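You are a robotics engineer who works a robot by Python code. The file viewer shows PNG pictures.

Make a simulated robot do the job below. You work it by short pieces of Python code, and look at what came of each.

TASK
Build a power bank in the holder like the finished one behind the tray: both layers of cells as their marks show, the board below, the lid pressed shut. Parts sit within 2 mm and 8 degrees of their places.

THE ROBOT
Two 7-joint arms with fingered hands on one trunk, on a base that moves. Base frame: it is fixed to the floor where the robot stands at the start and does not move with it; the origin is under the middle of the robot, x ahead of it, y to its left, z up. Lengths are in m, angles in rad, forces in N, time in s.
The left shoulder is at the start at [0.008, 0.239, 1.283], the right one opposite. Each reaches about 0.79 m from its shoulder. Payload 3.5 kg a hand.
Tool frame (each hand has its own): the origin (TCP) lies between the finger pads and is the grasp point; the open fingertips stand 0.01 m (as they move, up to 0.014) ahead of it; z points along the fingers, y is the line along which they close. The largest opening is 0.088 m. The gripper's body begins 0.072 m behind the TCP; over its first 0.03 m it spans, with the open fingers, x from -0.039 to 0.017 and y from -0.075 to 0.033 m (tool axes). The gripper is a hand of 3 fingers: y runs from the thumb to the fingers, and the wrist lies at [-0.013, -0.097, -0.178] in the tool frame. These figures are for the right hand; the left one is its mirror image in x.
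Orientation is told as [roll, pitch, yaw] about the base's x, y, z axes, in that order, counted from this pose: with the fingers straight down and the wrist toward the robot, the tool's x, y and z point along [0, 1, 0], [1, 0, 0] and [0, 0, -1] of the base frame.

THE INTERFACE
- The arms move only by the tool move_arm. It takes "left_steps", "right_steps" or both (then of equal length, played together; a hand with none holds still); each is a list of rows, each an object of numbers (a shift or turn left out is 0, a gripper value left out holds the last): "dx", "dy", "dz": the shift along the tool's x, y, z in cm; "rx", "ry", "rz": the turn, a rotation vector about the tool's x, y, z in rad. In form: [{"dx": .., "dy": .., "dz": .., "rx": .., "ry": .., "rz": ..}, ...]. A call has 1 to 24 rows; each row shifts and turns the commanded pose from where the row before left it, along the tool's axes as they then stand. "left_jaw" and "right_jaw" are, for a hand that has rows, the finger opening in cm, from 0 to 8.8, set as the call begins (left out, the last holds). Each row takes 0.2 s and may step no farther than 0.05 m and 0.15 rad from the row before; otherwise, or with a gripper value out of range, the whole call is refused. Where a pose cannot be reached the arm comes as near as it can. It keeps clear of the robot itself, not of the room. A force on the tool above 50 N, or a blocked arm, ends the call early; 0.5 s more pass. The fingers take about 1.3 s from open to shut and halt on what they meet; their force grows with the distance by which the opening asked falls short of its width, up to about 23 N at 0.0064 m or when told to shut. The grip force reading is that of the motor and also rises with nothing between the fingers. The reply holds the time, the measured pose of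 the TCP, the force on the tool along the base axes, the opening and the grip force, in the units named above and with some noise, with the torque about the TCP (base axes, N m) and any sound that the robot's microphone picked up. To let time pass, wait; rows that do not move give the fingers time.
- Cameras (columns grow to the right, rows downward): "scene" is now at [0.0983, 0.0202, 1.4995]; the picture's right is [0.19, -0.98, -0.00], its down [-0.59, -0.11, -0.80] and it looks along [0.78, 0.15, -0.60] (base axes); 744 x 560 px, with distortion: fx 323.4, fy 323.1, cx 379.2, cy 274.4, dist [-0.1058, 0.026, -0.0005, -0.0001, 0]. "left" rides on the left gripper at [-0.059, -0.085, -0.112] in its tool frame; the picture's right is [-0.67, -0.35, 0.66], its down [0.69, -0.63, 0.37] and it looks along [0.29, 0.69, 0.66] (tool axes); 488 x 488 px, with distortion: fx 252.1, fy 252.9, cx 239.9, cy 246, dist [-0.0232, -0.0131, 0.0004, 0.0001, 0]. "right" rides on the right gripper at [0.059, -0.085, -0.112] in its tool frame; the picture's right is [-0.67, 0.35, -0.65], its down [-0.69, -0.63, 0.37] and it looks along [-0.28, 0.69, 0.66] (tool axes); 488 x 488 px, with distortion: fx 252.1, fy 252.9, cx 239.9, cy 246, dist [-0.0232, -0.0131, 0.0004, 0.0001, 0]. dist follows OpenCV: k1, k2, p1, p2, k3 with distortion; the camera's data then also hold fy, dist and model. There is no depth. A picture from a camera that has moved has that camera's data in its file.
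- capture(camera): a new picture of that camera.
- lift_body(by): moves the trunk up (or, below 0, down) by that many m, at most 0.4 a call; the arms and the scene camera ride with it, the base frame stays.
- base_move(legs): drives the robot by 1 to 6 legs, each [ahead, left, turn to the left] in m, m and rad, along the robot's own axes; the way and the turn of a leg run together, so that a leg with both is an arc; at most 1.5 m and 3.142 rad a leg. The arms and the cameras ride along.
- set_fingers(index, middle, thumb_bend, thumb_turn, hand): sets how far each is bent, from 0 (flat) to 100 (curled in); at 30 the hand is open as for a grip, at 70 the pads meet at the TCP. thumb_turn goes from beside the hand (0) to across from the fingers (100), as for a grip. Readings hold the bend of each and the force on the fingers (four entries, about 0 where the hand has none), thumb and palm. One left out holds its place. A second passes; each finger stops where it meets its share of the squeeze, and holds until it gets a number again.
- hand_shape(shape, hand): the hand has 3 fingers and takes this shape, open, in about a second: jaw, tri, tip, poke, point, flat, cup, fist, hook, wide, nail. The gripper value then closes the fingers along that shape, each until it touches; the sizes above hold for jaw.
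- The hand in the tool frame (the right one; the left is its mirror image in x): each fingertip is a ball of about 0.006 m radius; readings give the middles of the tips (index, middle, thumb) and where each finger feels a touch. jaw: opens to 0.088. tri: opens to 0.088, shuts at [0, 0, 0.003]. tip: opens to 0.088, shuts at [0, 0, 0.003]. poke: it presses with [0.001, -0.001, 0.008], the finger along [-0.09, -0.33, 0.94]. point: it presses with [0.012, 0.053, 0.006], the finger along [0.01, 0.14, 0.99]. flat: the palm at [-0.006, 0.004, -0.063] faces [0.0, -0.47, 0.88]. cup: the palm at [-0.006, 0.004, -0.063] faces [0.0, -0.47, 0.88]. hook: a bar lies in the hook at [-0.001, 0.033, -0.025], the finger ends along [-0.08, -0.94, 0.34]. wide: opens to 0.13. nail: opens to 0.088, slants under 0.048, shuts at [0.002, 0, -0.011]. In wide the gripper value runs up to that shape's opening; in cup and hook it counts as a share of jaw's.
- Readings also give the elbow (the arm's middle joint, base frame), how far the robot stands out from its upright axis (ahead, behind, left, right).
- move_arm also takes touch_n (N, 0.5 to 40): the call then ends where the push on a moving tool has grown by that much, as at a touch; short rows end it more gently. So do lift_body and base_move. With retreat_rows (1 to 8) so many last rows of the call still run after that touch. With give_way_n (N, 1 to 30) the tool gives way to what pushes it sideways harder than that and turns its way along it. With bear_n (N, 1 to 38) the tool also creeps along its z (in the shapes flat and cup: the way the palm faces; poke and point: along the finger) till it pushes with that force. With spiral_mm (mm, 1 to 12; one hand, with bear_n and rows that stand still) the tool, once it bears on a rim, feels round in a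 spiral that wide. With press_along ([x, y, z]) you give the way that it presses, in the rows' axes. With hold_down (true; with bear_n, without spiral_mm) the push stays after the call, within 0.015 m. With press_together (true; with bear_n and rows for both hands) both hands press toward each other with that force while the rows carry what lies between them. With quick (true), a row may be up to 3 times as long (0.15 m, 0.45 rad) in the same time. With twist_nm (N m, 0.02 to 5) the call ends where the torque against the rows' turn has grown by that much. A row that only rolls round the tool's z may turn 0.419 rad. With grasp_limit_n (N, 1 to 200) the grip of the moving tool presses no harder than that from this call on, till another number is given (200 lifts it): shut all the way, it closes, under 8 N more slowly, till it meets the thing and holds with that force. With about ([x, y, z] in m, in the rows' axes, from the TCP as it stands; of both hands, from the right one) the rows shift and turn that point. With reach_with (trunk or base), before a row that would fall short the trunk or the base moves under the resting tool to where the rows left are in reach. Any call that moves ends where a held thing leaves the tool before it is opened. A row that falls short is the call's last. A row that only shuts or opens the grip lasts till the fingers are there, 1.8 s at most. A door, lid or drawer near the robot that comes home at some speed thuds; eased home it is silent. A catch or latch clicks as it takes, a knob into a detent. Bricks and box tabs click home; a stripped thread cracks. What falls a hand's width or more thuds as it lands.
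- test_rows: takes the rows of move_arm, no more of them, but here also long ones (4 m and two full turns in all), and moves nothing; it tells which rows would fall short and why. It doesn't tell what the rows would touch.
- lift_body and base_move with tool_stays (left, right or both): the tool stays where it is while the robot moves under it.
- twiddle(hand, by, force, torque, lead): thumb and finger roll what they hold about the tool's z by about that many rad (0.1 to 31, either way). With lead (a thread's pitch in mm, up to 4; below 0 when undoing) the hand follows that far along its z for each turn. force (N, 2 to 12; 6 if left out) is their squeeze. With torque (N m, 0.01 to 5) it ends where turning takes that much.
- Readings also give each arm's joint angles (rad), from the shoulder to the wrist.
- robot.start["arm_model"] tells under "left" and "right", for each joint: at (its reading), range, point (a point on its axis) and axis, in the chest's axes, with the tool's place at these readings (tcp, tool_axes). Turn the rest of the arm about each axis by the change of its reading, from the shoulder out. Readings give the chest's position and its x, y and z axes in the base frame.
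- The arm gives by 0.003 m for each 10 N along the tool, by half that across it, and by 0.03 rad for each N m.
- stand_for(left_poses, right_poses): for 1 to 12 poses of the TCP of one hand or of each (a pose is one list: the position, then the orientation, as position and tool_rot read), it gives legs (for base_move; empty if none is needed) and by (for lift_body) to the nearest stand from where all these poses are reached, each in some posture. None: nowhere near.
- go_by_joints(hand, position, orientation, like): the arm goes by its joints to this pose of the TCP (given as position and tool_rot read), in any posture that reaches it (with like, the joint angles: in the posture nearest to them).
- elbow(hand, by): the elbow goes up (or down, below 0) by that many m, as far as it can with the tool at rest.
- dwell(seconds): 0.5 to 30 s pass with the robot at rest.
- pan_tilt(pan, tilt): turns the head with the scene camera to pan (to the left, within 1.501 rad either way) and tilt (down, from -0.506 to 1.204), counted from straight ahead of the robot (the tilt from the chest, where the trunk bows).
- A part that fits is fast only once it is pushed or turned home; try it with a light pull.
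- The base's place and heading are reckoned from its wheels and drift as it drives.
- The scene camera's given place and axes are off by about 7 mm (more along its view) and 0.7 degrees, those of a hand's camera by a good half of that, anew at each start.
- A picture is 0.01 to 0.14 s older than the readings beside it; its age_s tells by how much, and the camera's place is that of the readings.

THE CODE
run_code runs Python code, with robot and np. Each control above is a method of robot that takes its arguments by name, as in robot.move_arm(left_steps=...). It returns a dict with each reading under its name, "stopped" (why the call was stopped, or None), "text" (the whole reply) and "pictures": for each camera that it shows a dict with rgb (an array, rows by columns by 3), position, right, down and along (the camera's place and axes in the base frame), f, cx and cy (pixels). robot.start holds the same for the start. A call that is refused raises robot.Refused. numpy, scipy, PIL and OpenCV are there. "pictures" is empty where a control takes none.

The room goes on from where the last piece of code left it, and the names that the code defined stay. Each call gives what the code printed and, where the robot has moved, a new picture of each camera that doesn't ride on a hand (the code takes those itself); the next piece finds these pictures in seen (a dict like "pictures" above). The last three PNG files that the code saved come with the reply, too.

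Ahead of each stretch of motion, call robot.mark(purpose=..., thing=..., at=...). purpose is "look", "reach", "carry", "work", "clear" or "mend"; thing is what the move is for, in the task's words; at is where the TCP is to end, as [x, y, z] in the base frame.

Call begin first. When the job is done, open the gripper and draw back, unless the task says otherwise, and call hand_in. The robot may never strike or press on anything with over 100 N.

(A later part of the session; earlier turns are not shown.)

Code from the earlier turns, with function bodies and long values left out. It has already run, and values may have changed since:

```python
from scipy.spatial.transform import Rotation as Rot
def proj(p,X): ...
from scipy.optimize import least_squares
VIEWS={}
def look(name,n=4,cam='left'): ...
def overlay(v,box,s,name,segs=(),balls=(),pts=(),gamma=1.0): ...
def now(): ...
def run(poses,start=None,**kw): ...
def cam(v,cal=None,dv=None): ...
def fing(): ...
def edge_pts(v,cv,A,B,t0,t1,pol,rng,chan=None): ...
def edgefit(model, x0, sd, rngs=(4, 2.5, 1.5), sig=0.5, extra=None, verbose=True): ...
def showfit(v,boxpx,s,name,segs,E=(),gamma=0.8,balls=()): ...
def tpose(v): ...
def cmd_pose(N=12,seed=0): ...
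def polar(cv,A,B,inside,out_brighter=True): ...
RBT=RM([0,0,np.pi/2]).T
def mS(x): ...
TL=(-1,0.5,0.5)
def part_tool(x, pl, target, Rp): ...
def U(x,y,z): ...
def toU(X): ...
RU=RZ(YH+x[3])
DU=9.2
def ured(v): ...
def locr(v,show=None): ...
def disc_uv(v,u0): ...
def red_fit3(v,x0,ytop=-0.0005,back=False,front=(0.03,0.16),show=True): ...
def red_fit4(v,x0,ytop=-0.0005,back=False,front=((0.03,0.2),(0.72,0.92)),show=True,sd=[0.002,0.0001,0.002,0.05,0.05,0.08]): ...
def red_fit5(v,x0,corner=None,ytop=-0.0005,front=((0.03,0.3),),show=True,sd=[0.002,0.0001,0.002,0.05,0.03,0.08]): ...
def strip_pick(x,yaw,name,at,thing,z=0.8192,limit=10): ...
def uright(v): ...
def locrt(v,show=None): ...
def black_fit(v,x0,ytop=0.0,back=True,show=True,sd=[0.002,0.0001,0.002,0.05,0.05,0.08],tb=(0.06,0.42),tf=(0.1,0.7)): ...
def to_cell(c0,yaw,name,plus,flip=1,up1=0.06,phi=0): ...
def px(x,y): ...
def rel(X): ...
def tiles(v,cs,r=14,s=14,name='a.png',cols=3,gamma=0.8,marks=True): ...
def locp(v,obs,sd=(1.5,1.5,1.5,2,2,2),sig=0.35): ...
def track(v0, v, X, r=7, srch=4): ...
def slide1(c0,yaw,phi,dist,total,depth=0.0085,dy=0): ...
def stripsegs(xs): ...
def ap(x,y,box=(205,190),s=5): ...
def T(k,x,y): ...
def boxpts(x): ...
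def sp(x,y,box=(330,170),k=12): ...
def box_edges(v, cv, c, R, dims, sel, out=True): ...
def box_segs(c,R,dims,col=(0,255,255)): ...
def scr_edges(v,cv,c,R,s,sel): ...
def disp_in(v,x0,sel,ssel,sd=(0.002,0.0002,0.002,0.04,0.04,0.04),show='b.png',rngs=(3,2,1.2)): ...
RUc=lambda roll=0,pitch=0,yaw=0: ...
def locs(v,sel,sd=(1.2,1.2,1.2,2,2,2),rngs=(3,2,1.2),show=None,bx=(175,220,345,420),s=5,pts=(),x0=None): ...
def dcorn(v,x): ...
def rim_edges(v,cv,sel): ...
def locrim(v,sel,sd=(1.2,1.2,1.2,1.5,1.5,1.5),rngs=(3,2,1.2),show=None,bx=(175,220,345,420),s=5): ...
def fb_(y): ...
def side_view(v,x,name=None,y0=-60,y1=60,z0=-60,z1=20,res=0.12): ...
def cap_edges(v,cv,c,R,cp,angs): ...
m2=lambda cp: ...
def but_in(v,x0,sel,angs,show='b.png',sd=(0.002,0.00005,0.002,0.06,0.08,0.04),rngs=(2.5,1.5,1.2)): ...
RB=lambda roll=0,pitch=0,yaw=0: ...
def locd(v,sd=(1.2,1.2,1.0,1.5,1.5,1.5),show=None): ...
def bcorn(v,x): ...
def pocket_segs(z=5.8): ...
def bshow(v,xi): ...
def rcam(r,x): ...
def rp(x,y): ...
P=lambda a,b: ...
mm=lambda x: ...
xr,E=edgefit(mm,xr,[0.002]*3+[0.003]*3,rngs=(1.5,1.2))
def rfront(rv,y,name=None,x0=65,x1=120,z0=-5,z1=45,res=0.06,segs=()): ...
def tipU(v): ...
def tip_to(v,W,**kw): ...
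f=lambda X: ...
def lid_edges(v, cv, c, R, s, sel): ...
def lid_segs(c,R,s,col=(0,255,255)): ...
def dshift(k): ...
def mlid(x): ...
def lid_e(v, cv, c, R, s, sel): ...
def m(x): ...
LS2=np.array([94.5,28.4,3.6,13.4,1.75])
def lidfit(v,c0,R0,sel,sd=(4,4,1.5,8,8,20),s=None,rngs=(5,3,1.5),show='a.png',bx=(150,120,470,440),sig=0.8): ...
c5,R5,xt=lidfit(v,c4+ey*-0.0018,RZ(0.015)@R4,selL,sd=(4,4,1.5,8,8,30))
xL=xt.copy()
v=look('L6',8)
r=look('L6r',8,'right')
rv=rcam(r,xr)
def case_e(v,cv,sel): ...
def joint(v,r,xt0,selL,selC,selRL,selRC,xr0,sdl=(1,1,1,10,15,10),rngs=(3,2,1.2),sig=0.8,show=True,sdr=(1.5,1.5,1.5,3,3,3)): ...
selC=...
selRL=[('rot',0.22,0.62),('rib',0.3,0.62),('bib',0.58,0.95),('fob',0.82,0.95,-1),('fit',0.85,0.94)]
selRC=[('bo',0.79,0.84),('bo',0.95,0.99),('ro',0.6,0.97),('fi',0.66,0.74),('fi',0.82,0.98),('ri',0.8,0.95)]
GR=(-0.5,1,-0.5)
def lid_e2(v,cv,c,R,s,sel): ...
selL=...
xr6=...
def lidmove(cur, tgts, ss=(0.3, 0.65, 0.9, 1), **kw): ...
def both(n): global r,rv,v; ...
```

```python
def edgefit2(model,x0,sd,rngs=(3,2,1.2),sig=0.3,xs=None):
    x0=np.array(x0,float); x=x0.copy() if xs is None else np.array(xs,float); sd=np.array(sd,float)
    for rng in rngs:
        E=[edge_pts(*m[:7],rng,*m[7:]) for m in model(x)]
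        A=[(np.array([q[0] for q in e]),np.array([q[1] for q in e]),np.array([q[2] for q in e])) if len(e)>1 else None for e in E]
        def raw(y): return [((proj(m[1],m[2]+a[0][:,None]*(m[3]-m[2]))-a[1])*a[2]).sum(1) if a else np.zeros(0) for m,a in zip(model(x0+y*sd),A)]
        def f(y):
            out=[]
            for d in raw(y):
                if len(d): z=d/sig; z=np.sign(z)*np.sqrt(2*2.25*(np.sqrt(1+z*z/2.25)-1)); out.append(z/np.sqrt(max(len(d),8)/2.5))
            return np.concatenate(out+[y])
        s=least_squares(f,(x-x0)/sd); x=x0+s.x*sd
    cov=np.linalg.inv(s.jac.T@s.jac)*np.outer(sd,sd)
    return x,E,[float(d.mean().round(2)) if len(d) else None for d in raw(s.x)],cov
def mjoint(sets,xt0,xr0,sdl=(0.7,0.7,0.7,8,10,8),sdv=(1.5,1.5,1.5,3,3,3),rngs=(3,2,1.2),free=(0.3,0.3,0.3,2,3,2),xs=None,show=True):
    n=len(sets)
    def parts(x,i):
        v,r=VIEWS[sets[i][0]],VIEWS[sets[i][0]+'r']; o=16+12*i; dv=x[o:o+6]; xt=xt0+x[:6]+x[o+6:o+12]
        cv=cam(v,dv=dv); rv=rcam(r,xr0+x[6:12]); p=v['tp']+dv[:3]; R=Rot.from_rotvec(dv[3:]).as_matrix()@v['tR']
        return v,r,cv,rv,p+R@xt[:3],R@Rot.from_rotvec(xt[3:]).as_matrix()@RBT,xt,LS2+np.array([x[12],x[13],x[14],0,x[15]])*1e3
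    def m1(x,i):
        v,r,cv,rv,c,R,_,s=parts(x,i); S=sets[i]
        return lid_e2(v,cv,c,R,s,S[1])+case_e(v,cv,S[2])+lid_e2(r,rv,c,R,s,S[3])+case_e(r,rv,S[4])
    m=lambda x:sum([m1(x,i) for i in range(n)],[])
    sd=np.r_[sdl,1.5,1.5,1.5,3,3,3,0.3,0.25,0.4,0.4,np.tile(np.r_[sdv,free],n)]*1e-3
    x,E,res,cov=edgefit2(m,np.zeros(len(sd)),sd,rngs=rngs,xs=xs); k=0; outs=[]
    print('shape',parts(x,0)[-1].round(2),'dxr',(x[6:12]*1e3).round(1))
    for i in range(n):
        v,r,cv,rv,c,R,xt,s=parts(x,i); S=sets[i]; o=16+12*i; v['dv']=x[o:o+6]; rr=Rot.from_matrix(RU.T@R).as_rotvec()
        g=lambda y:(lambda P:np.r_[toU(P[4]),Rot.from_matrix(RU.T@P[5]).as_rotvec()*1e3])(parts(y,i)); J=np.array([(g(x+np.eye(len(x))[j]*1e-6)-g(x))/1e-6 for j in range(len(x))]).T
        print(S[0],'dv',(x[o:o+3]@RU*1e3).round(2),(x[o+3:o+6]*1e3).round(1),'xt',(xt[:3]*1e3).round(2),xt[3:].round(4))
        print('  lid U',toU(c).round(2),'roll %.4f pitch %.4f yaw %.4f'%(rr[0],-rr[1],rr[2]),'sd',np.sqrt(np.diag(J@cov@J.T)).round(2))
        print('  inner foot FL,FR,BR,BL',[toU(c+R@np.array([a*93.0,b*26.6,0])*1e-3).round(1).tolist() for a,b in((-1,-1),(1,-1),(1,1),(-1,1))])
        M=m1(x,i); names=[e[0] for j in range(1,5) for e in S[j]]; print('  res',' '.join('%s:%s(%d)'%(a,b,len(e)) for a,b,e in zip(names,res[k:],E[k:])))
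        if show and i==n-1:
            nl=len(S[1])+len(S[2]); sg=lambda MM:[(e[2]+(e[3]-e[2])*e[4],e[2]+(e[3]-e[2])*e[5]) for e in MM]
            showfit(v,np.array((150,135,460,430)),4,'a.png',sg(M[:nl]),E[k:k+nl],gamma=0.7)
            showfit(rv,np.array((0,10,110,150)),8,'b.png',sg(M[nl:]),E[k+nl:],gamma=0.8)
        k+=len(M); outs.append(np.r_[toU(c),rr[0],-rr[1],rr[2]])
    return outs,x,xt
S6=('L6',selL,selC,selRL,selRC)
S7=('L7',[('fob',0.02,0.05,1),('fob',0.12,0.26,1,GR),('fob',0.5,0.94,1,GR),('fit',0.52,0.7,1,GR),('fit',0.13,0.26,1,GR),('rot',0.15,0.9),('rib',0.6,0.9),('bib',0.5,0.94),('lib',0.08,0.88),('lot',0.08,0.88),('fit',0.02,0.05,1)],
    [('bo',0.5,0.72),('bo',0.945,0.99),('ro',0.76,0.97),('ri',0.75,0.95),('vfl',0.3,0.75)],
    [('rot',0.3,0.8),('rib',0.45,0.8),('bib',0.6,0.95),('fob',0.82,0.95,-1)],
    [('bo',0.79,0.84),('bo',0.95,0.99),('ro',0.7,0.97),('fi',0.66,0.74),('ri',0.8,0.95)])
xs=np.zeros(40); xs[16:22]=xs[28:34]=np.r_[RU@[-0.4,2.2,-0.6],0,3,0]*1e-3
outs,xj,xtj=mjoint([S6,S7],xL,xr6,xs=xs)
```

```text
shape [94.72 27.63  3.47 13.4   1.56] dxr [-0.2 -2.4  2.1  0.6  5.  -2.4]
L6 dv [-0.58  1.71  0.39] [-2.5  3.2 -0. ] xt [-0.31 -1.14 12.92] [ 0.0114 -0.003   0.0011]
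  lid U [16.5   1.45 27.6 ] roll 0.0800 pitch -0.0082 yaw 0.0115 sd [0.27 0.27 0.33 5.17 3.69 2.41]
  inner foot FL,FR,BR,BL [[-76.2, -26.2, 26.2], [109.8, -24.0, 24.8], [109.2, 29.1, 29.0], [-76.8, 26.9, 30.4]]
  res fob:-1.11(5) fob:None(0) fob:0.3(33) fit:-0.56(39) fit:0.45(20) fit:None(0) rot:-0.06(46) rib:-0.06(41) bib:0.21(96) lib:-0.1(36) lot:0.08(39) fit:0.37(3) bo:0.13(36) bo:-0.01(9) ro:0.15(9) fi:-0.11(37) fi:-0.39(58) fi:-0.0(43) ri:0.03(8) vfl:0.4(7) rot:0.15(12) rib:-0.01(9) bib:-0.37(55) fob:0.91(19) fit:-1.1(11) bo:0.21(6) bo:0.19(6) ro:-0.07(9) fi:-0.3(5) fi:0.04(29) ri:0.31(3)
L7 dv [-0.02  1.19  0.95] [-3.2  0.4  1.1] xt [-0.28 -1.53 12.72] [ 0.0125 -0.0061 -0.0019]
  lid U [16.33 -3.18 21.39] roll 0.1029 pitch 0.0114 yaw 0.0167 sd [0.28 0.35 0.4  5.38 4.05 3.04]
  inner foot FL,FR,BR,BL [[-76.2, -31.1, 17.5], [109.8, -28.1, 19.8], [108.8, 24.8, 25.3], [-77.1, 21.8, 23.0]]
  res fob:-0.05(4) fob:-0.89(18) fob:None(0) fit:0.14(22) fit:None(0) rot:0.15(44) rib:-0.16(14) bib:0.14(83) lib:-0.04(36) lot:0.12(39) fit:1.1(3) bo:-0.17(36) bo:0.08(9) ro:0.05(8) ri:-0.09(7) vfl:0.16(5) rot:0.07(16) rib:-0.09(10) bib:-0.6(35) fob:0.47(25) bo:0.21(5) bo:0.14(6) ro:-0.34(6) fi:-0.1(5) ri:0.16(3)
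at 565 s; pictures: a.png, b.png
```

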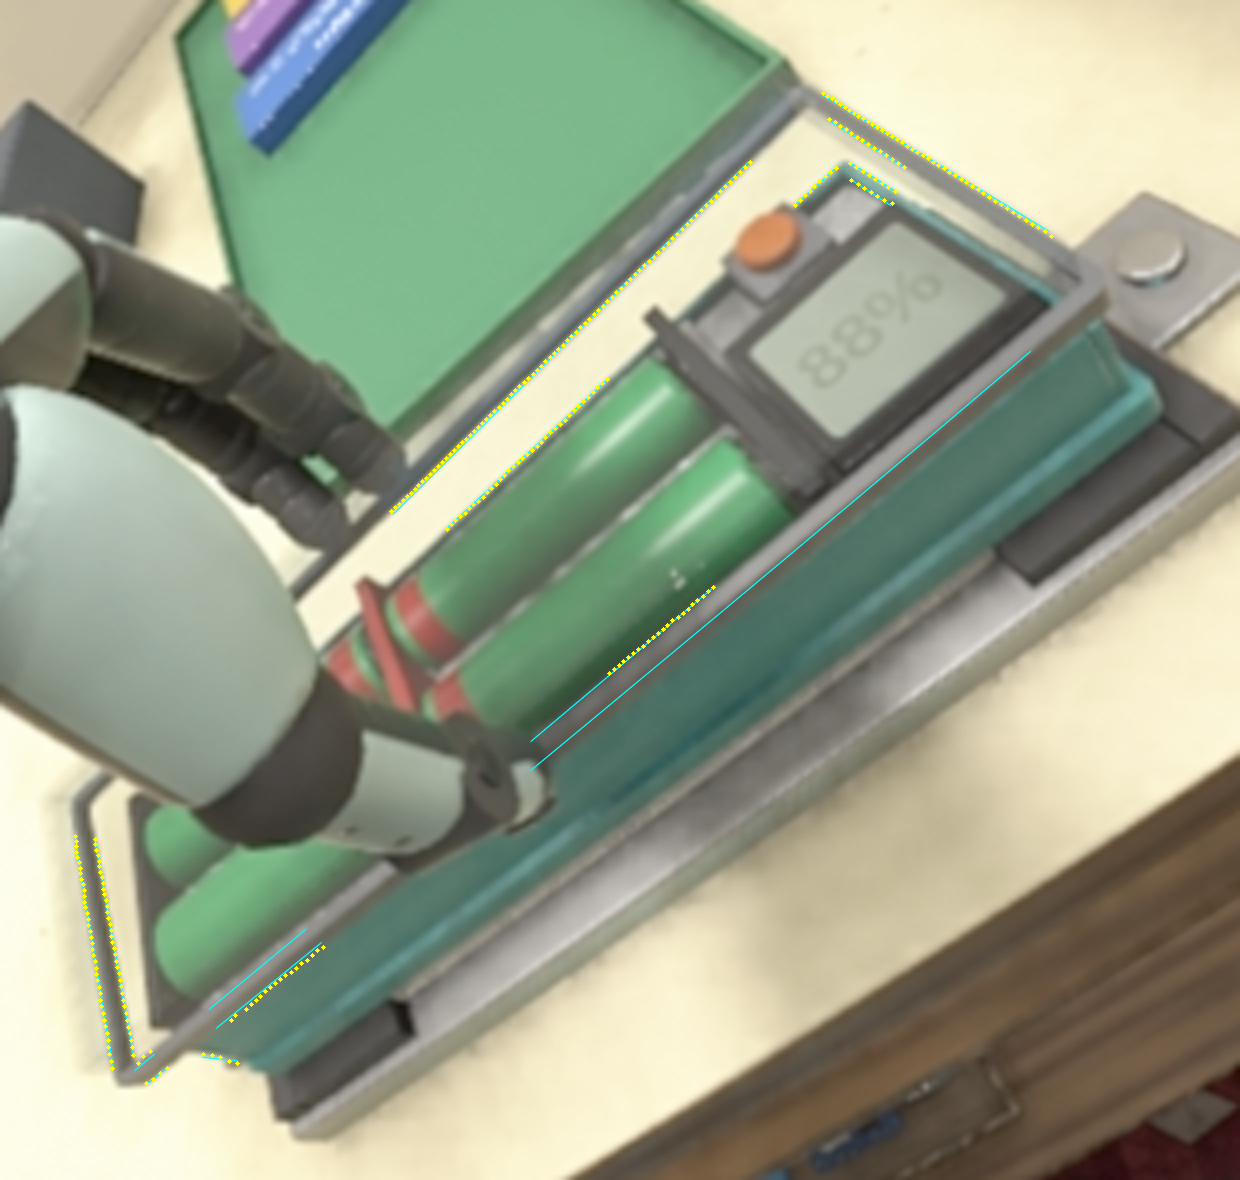

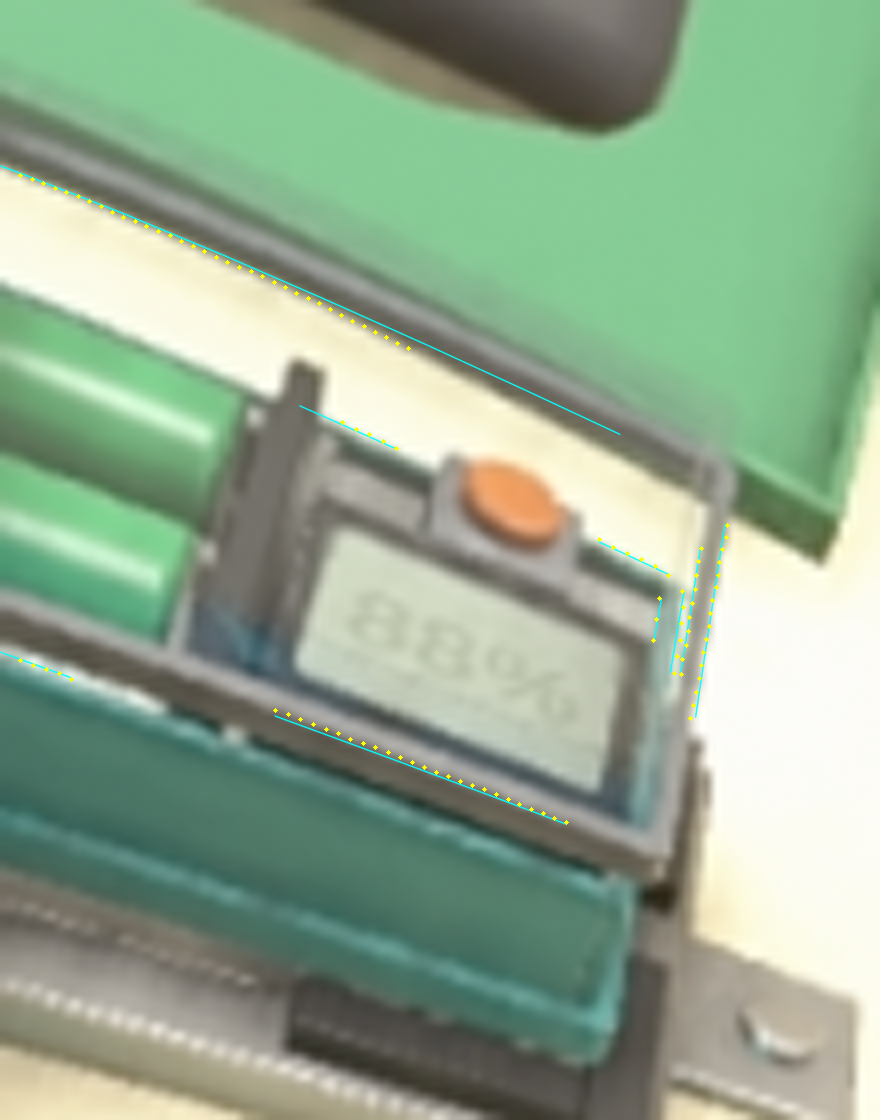

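```python
GR=(-2,2,0)
selL=[('fob',0.02,0.06,1),('fob',0.52,0.7,1,GR),('fob',0.8,0.94,-1),('fit',0.52,0.7,1,GR),('fit',0.13,0.26,1,GR),('rot',0.12,0.9),('rib',0.15,0.9),('bib',0.42,0.94),('lib',0.08,0.88),('lot',0.08,0.88),('fit',0.02,0.05,1)]
S6=('L6',selL,selC,selRL,selRC)
S7=('L7',[('fob',0.02,0.05,1),('fob',0.14,0.26,1,GR),('fob',0.52,0.94,1,GR),('fit',0.52,0.7,1,GR),('fit',0.13,0.26,1,GR),('rot',0.15,0.9),('rib',0.6,0.9),('bib',0.5,0.94),('lib',0.08,0.88),('lot',0.08,0.88),('fit',0.02,0.05,1)],
    [('bo',0.5,0.72),('bo',0.945,0.99),('ro',0.76,0.97),('ri',0.75,0.95),('vfl',0.3,0.75)],
    [('rot',0.3,0.8),('rib',0.45,0.8),('bib',0.6,0.95),('fob',0.82,0.95,-1),('fit',0.83,0.94,-1)],
    [('bo',0.79,0.84),('bo',0.95,0.99),('ro',0.7,0.97),('fi',0.66,0.74),('ri',0.8,0.95)])
xs=np.zeros(40); xs[:6]=np.r_[-0.81e-3,-2.05e-3,12.96e-3,-0.0194,0.0045,0.0019]-xL
xs[6:12]=xr+np.array([0.4,-1.3,2,-2.4,2.3,-0.6])*1e-3-xr6; xs[15]=0.3e-3
xs[16:22]=np.r_[RU@[-0.41,2.17,-0.38],0.6,4.2,0]*1e-3; xs[28:34]=np.r_[RU@[0.1,1.7,0.1],0,1.5,1]*1e-3
outs,xj,xtj=mjoint([S6,S7],xL,xr6,xs=xs,rngs=(1.6,1.4,1.2))
```

```text
shape [94.71 28.45  3.65 13.4   1.42] dxr [ 0.4 -1.   2.  -2.1  3.9 -0.3]
L6 dv [-0.57  1.66  0.28] [ 1.2  3.8 -0. ] xt [-0.61 -1.4  13.59] [-0.0023  0.0055  0.0057]
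  lid U [16.8   1.25 26.8 ] roll 0.0973 pitch -0.0177 yaw 0.0073 sd [0.26 0.26 0.32 4.99 3.52 2.28]
  inner foot FL,FR,BR,BL [[-76.0, -26.0, 25.8], [110.0, -24.5, 22.6], [109.6, 28.5, 27.8], [-76.4, 27.0, 31.0]]
  res fob:0.13(5) fob:0.1(40) fob:0.14(36) fit:None(0) fit:None(0) rot:-0.19(48) rib:-0.0(43) bib:0.22(95) lib:-0.05(37) lot:0.06(40) fit:-1.23(3) bo:0.16(36) bo:-0.04(9) ro:0.21(9) fi:-0.14(37) fi:-0.48(58) fi:-0.15(44) ri:0.1(8) vfl:0.5(7) rot:0.16(13) rib:0.09(10) bib:-0.04(56) fob:-0.37(26) fit:-0.21(18) bo:0.18(6) bo:0.23(6) ro:-0.22(9) fi:-0.1(4) fi:0.31(29) ri:0.16(3)
L7 dv [-0.1   1.01  0.95] [-0.8 -0.2  0.2] xt [-0.58 -1.41 13.49] [0.0002 0.0037 0.0048]
  lid U [16.55 -3.12 20.64] roll 0.1176 pitch 0.0016 yaw 0.0096 sd [0.27 0.34 0.4  5.28 3.96 2.83]
  inner foot FL,FR,BR,BL [[-76.2, -30.4, 17.3], [109.8, -28.6, 17.7], [109.3, 24.2, 24.0], [-76.7, 22.4, 23.6]]
  res fob:0.24(4) fob:-0.11(19) fob:-0.07(104) fit:1.15(2) fit:None(0) rot:-0.09(45) rib:0.01(15) bib:0.11(83) lib:-0.04(37) lot:0.06(40) fit:-0.38(3) bo:-0.22(36) bo:-0.01(9) ro:0.1(8) ri:-0.03(7) vfl:0.09(5) rot:0.08(16) rib:0.03(11) bib:-0.6(42) fob:0.16(25) fit:None(0) bo:0.17(4) bo:0.18(6) ro:-0.48(6) fi:0.12(4) ri:0.01(3)
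at 565 s; pictures: a.png, b.png
```

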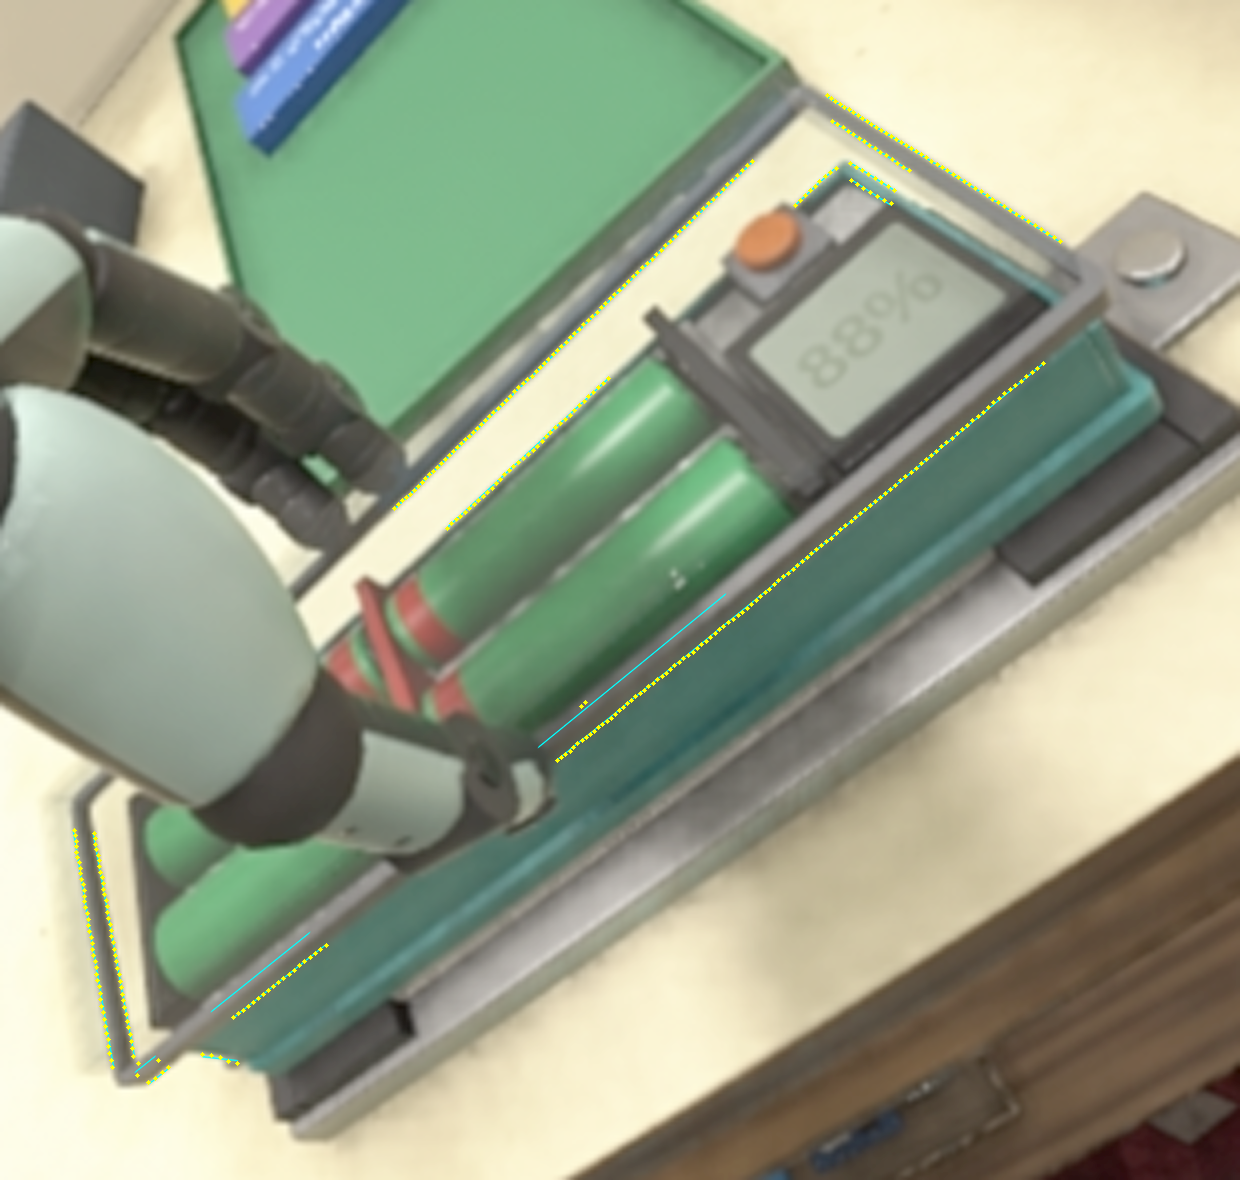

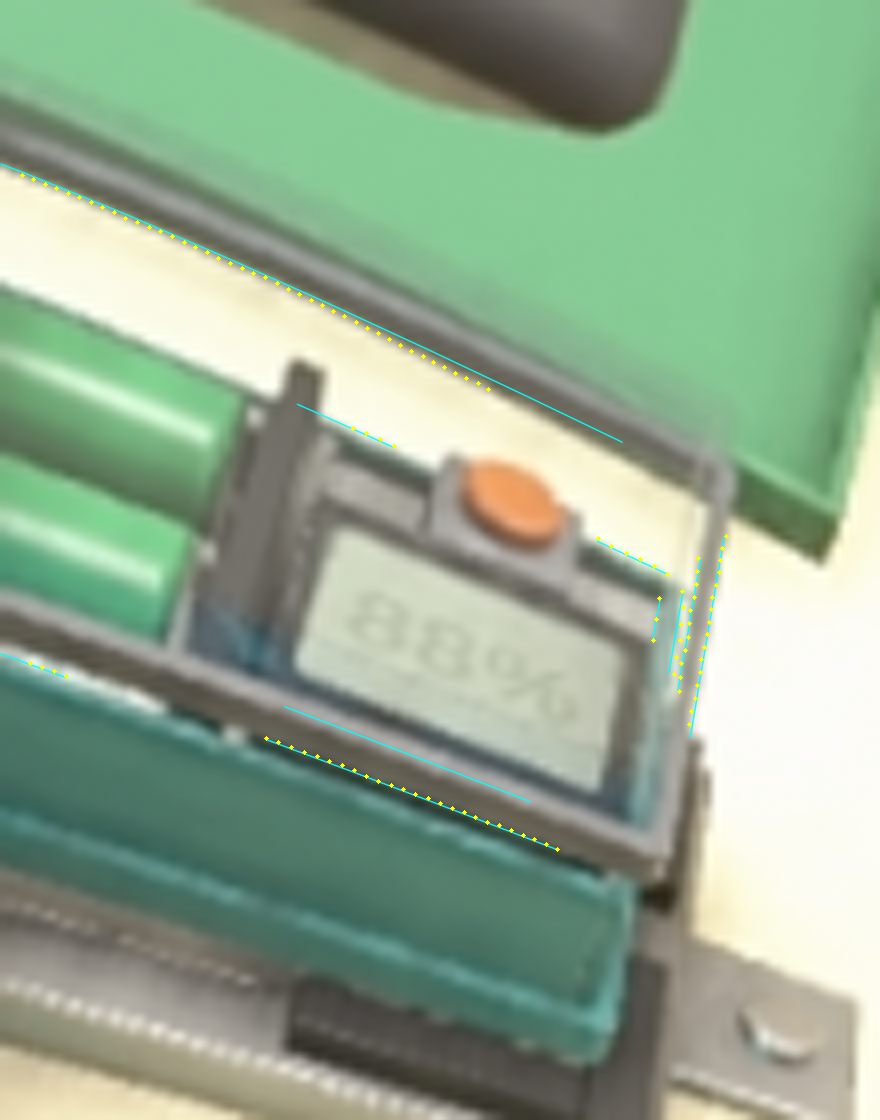

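```python
xL=xtj.copy(); xr7=xr6+xj[6:12]; xr6=xr7; LS2=np.array([94.7,28.45,3.65,13.4,1.45])
robot.mark(purpose='carry',thing='lid',at=part_tool(xL,(0,0,0),U(17.4,0,6.1),RUc())[0].tolist())
lidmove(outs[1],[(17.7,-2.3,15.0,0.13,0,0)],ss=(0.3,0.6,0.85,1),touch_n=1.5)
both('L8')
overlay(v,(140,120,470,450),3.6,'a.png',gamma=0.7)
overlay(rv,(0,10,120,170),8,'b.png',gamma=0.8)
```

```text
t 566.0 stop: None p [0.3908 0.6394 0.8601] rpy [-0.0027 -0.1341  1.4942] F [1.2, 0.0, -0.5] M [-0.02, -0.01, -0.01] w 0.0457 g 11.2 elb [0.1085, 0.5268, 0.9087]
   > left_touch: [[-0.0041, 0.0252, 0.0022], [0.0095, 0.0247, 0.0032], [-0.0001, -0.0269, 0.0022]]
tips [[-0.005, 0.0278, 0.0029], [0.0089, 0.0288, 0.0033], [0.0004, -0.0302, 0.0022]] ff [6.3, 4.5, 0.0, 0.1, 10.9, 0.0] q [0.504, 0.058, -0.628, 1.855, 0.463, -2.512, 2.176]
kin lid [16.89 -2.1  14.55] roll 0.1339 pitch -0.0018 yaw 0.0016 cmd-now [ 3.55 -1.78  1.82]
at 566 s; pictures: scene, a.png, b.png
```

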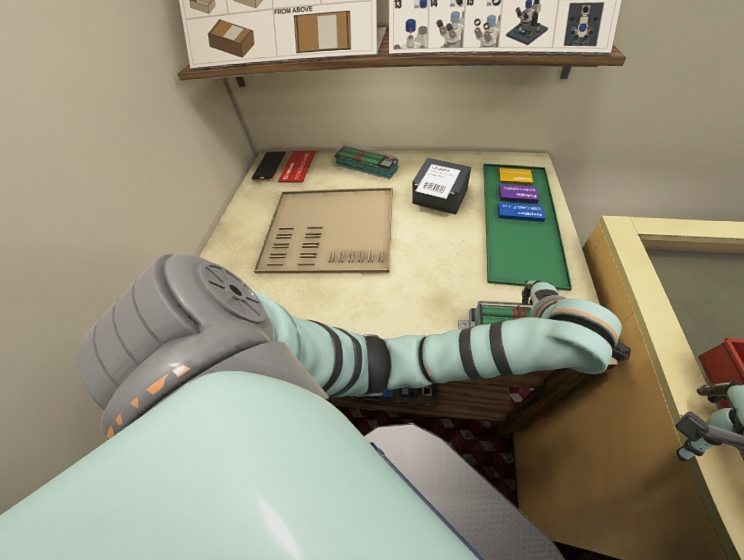

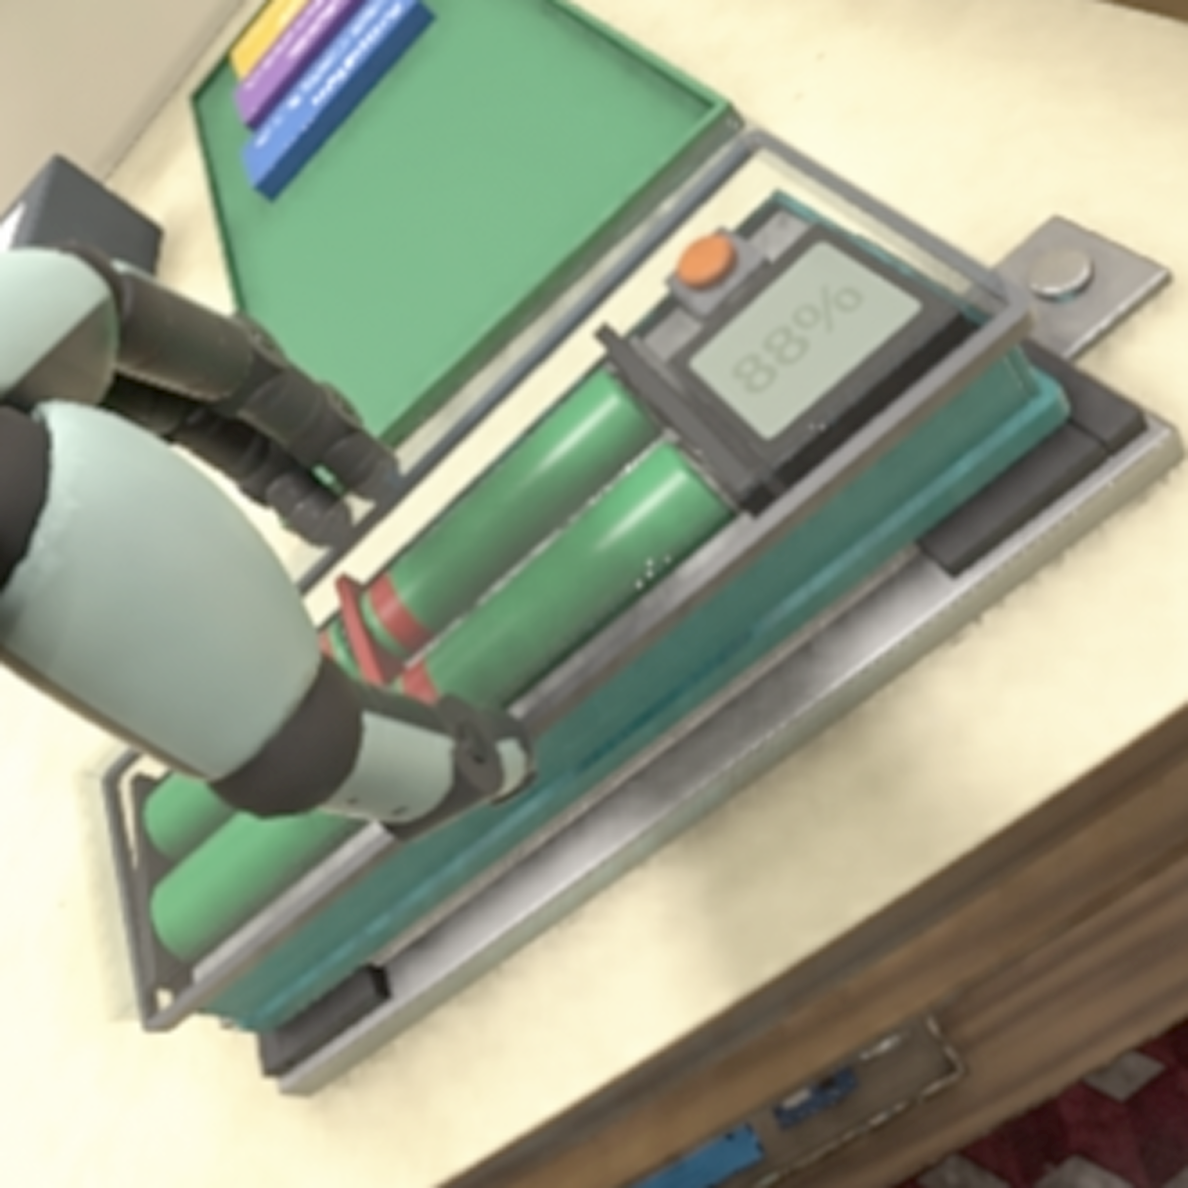

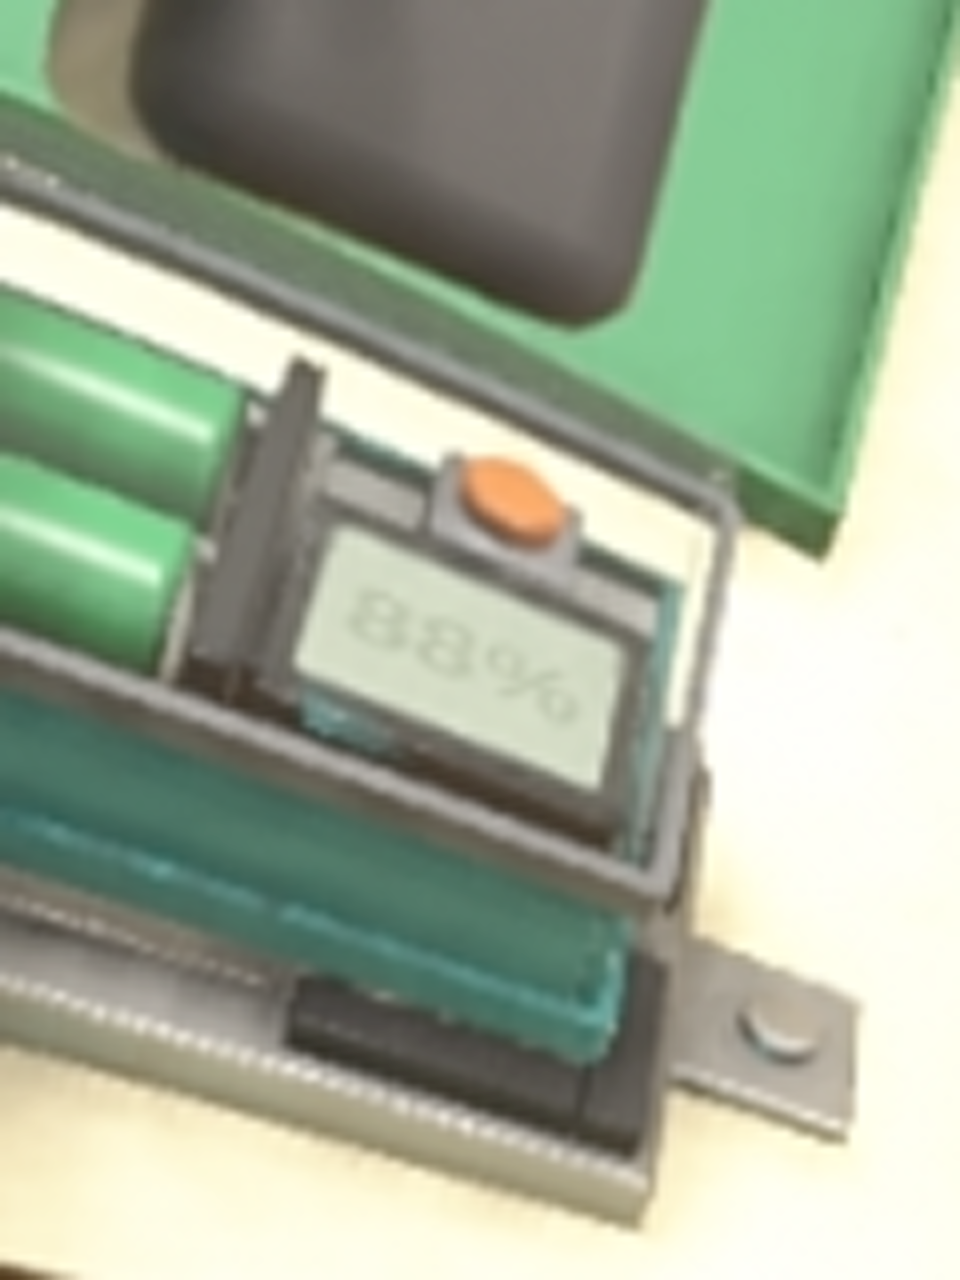

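```python
def one(n,selL,selC,selRL,selRC,dv0=(0,1,1),rngs=(2.2,1.6,1.2),sdl=(0.5,0.7,0.7,10,15,10),xs=None):
    if xs is None: xs=np.zeros(28); xs[16:19]=RU@np.array(dv0)*1e-3
    o,x,xt_=mjoint([(n,selL,selC,selRL,selRC)],xL,xr6,sdl=sdl,xs=xs,rngs=rngs); return o[0],x,xt_
sl=[('fob',0.02,0.04,1),('fob',0.12,0.26,1,GR),('fob',0.52,0.92,1,GR),('rot',0.2,0.9),('rib',0.6,0.9),('bib',0.5,0.94),('lib',0.7,0.88),('lot',0.08,0.88)]
sc=[('bo',0.5,0.72),('bo',0.945,0.99),('ro',0.76,0.97),('ri',0.75,0.95),('vfl',0.45,0.8)]
srl=[('rot',0.4,0.85),('rib',0.5,0.85),('bib',0.62,0.95),('fob',0.66,0.95,1,GR)]
src=[('bo',0.8,0.84),('bo',0.95,0.99),('ro',0.7,0.97),('ri',0.8,0.95)]
o8,x8,xt8=one('L8',sl,sc,srl,src,dv0=(0.3,0.3,0.6))
```

```text
shape [94.72 28.53  3.64 13.4   1.51] dxr [ 0.  -0.   0.3 -0.3  0.7 -0.1]
L8 dv [ 1.06 -0.13  1.1 ] [ 1.1  1.3 -2.4] xt [-0.62 -1.6  13.39] [ 0.0022 -0.0026  0.004 ]
  lid U [17.97 -2.42 15.72] roll 0.1329 pitch 0.0033 yaw -0.0005 sd [0.3  0.39 0.45 6.92 4.62 3.3 ]
  inner foot FL,FR,BR,BL [[-75.0, -28.7, 11.9], [111.0, -28.9, 12.5], [111.0, 23.9, 19.6], [-75.0, 24.0, 18.9]]
  res fob:0.31(2) fob:-0.09(22) fob:0.01(99) rot:-0.05(42) rib:-0.01(15) bib:0.18(83) lib:0.04(7) lot:-0.04(40) bo:-0.34(37) bo:0.05(9) ro:0.14(8) ri:-0.09(7) vfl:-0.06(4) rot:0.03(15) rib:0.06(11) bib:-0.21(55) fob:-0.02(48) bo:0.47(5) bo:0.02(4) ro:-0.19(6) ri:0.11(3)
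at 566 s; pictures: a.png, b.png
```

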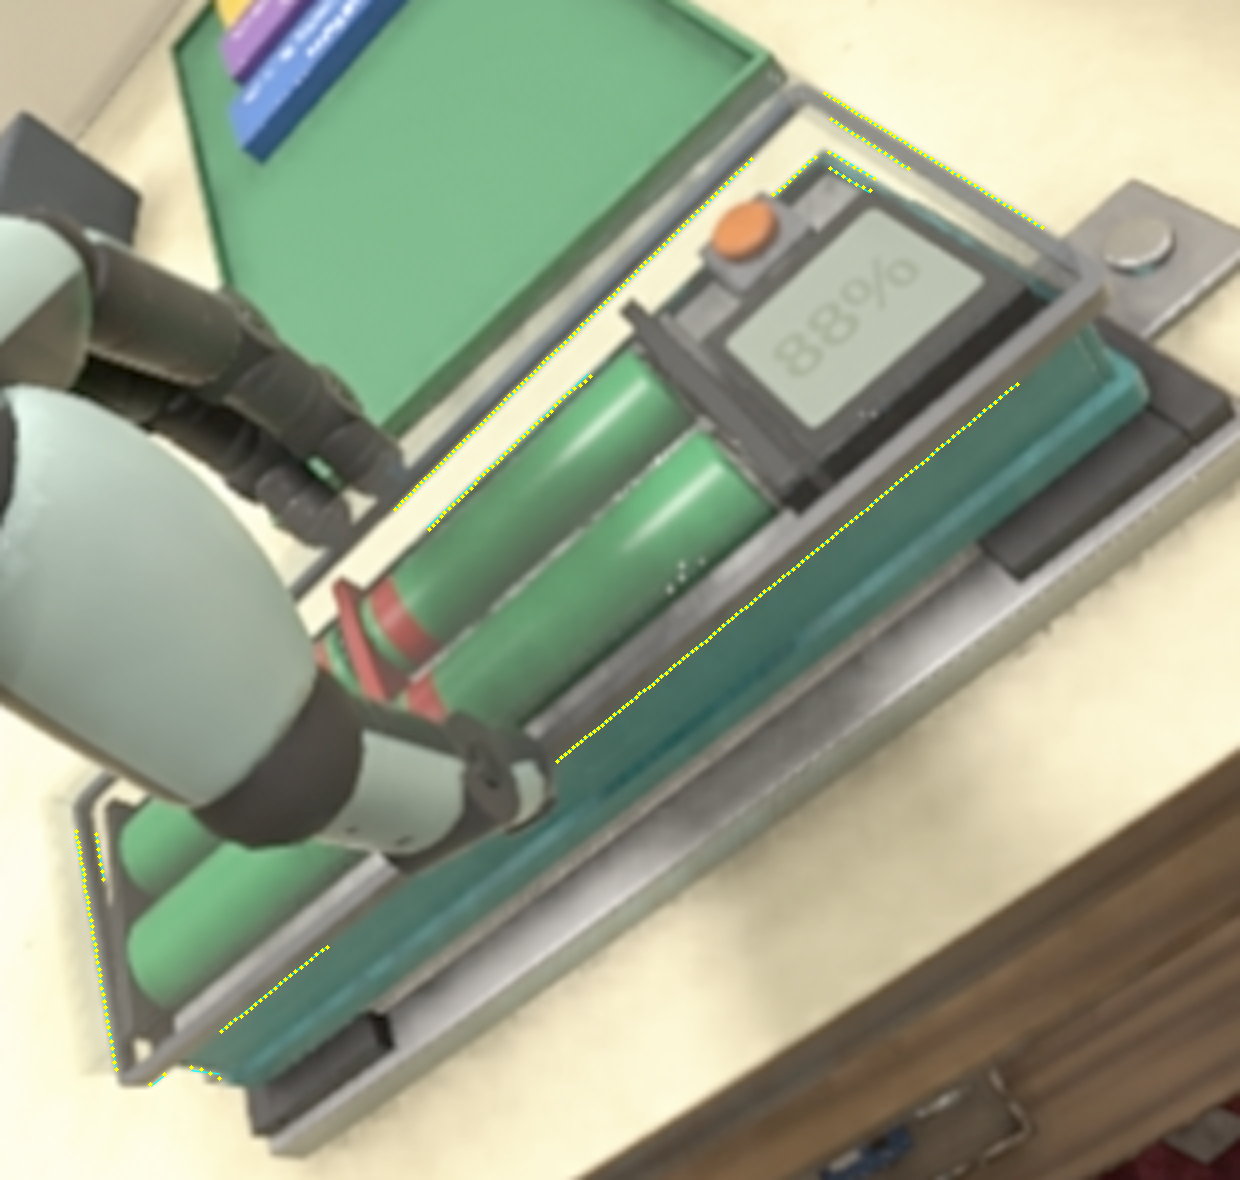

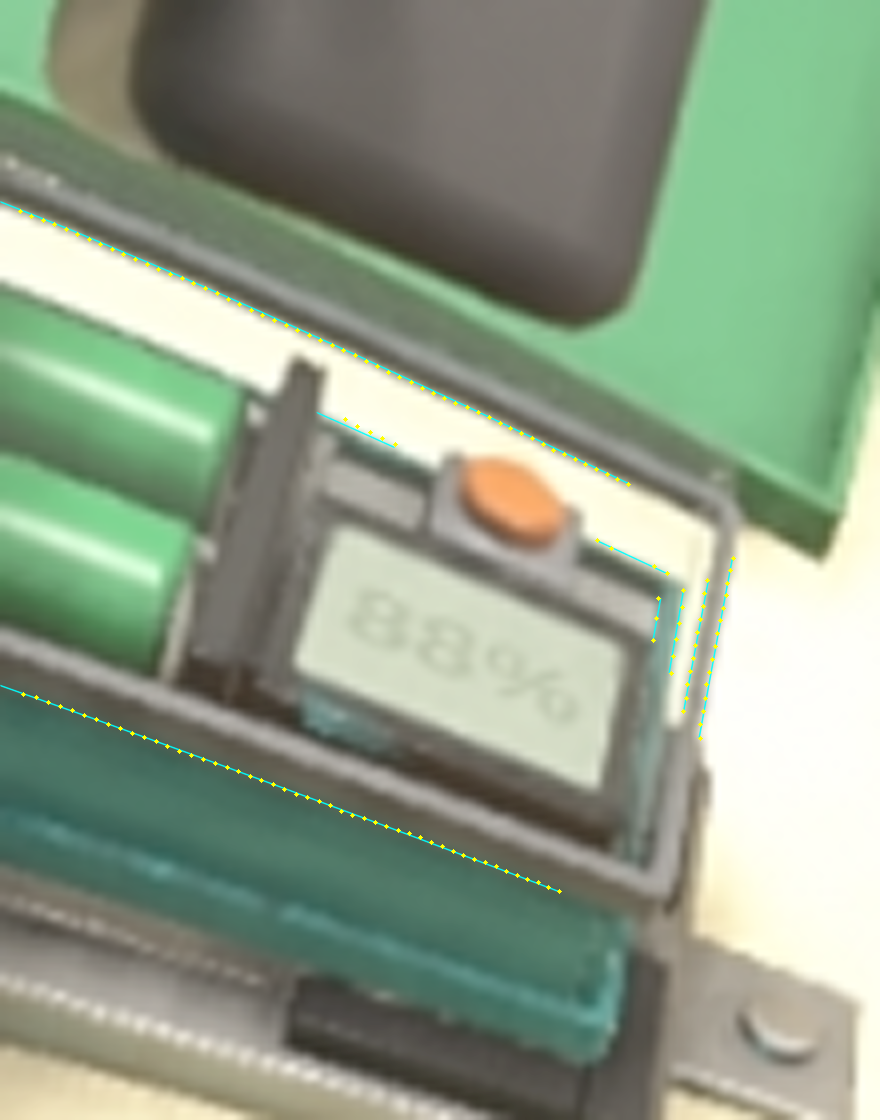

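```python
robot.mark(purpose='carry',thing='lid',at=part_tool(xL,(0,0,0),U(17.4,0,6.1),RUc())[0].tolist())
lidmove(o8,[(17.8,-0.9,15.1,0.13,0,0),(17.7,0.4,14.7,0.12,0,0),(17.6,0.8,13.8,0.09,0,0),(17.5,0.8,12.7,0.055,0,0),(17.5,0.7,11.7,0.02,0,0),(17.5,0.6,11.2,0.0,0,0)],ss=(1,),touch_n=3)
both('L9')
overlay(v,(140,120,470,450),3.6,'a.png',gamma=0.7)
overlay(rv,(0,10,120,170),8,'b.png',gamma=0.8)
```

```text
t 567.6 stop: None p [0.3924 0.6434 0.8563] rpy [ 0.002  -0.0066  1.4897] F [0.2, 1.1, 0.0] M [0.01, 0.03, 0.01] w 0.0455 g 11.3 elb [0.1175, 0.5235, 0.9081]
   > left_touch: [[-0.0054, 0.0255, 0.0039], [0.0095, 0.0253, 0.0034], [0.0, -0.0268, 0.0022]]
tips [[-0.005, 0.0278, 0.0029], [0.0087, 0.0278, 0.003], [0.0004, -0.0302, 0.0022]] ff [6.5, 4.4, 0.0, 0.1, 10.8, 0.0] q [0.506, 0.023, -0.52, 1.838, 0.552, -2.515, 2.112]
kin lid [18.14  0.34 10.8 ] roll 0.0064 pitch -0.0058 yaw -0.0030 cmd-now [ 1.8  -1.32  0.91]
at 568 s; pictures: scene, a.png, b.png
```

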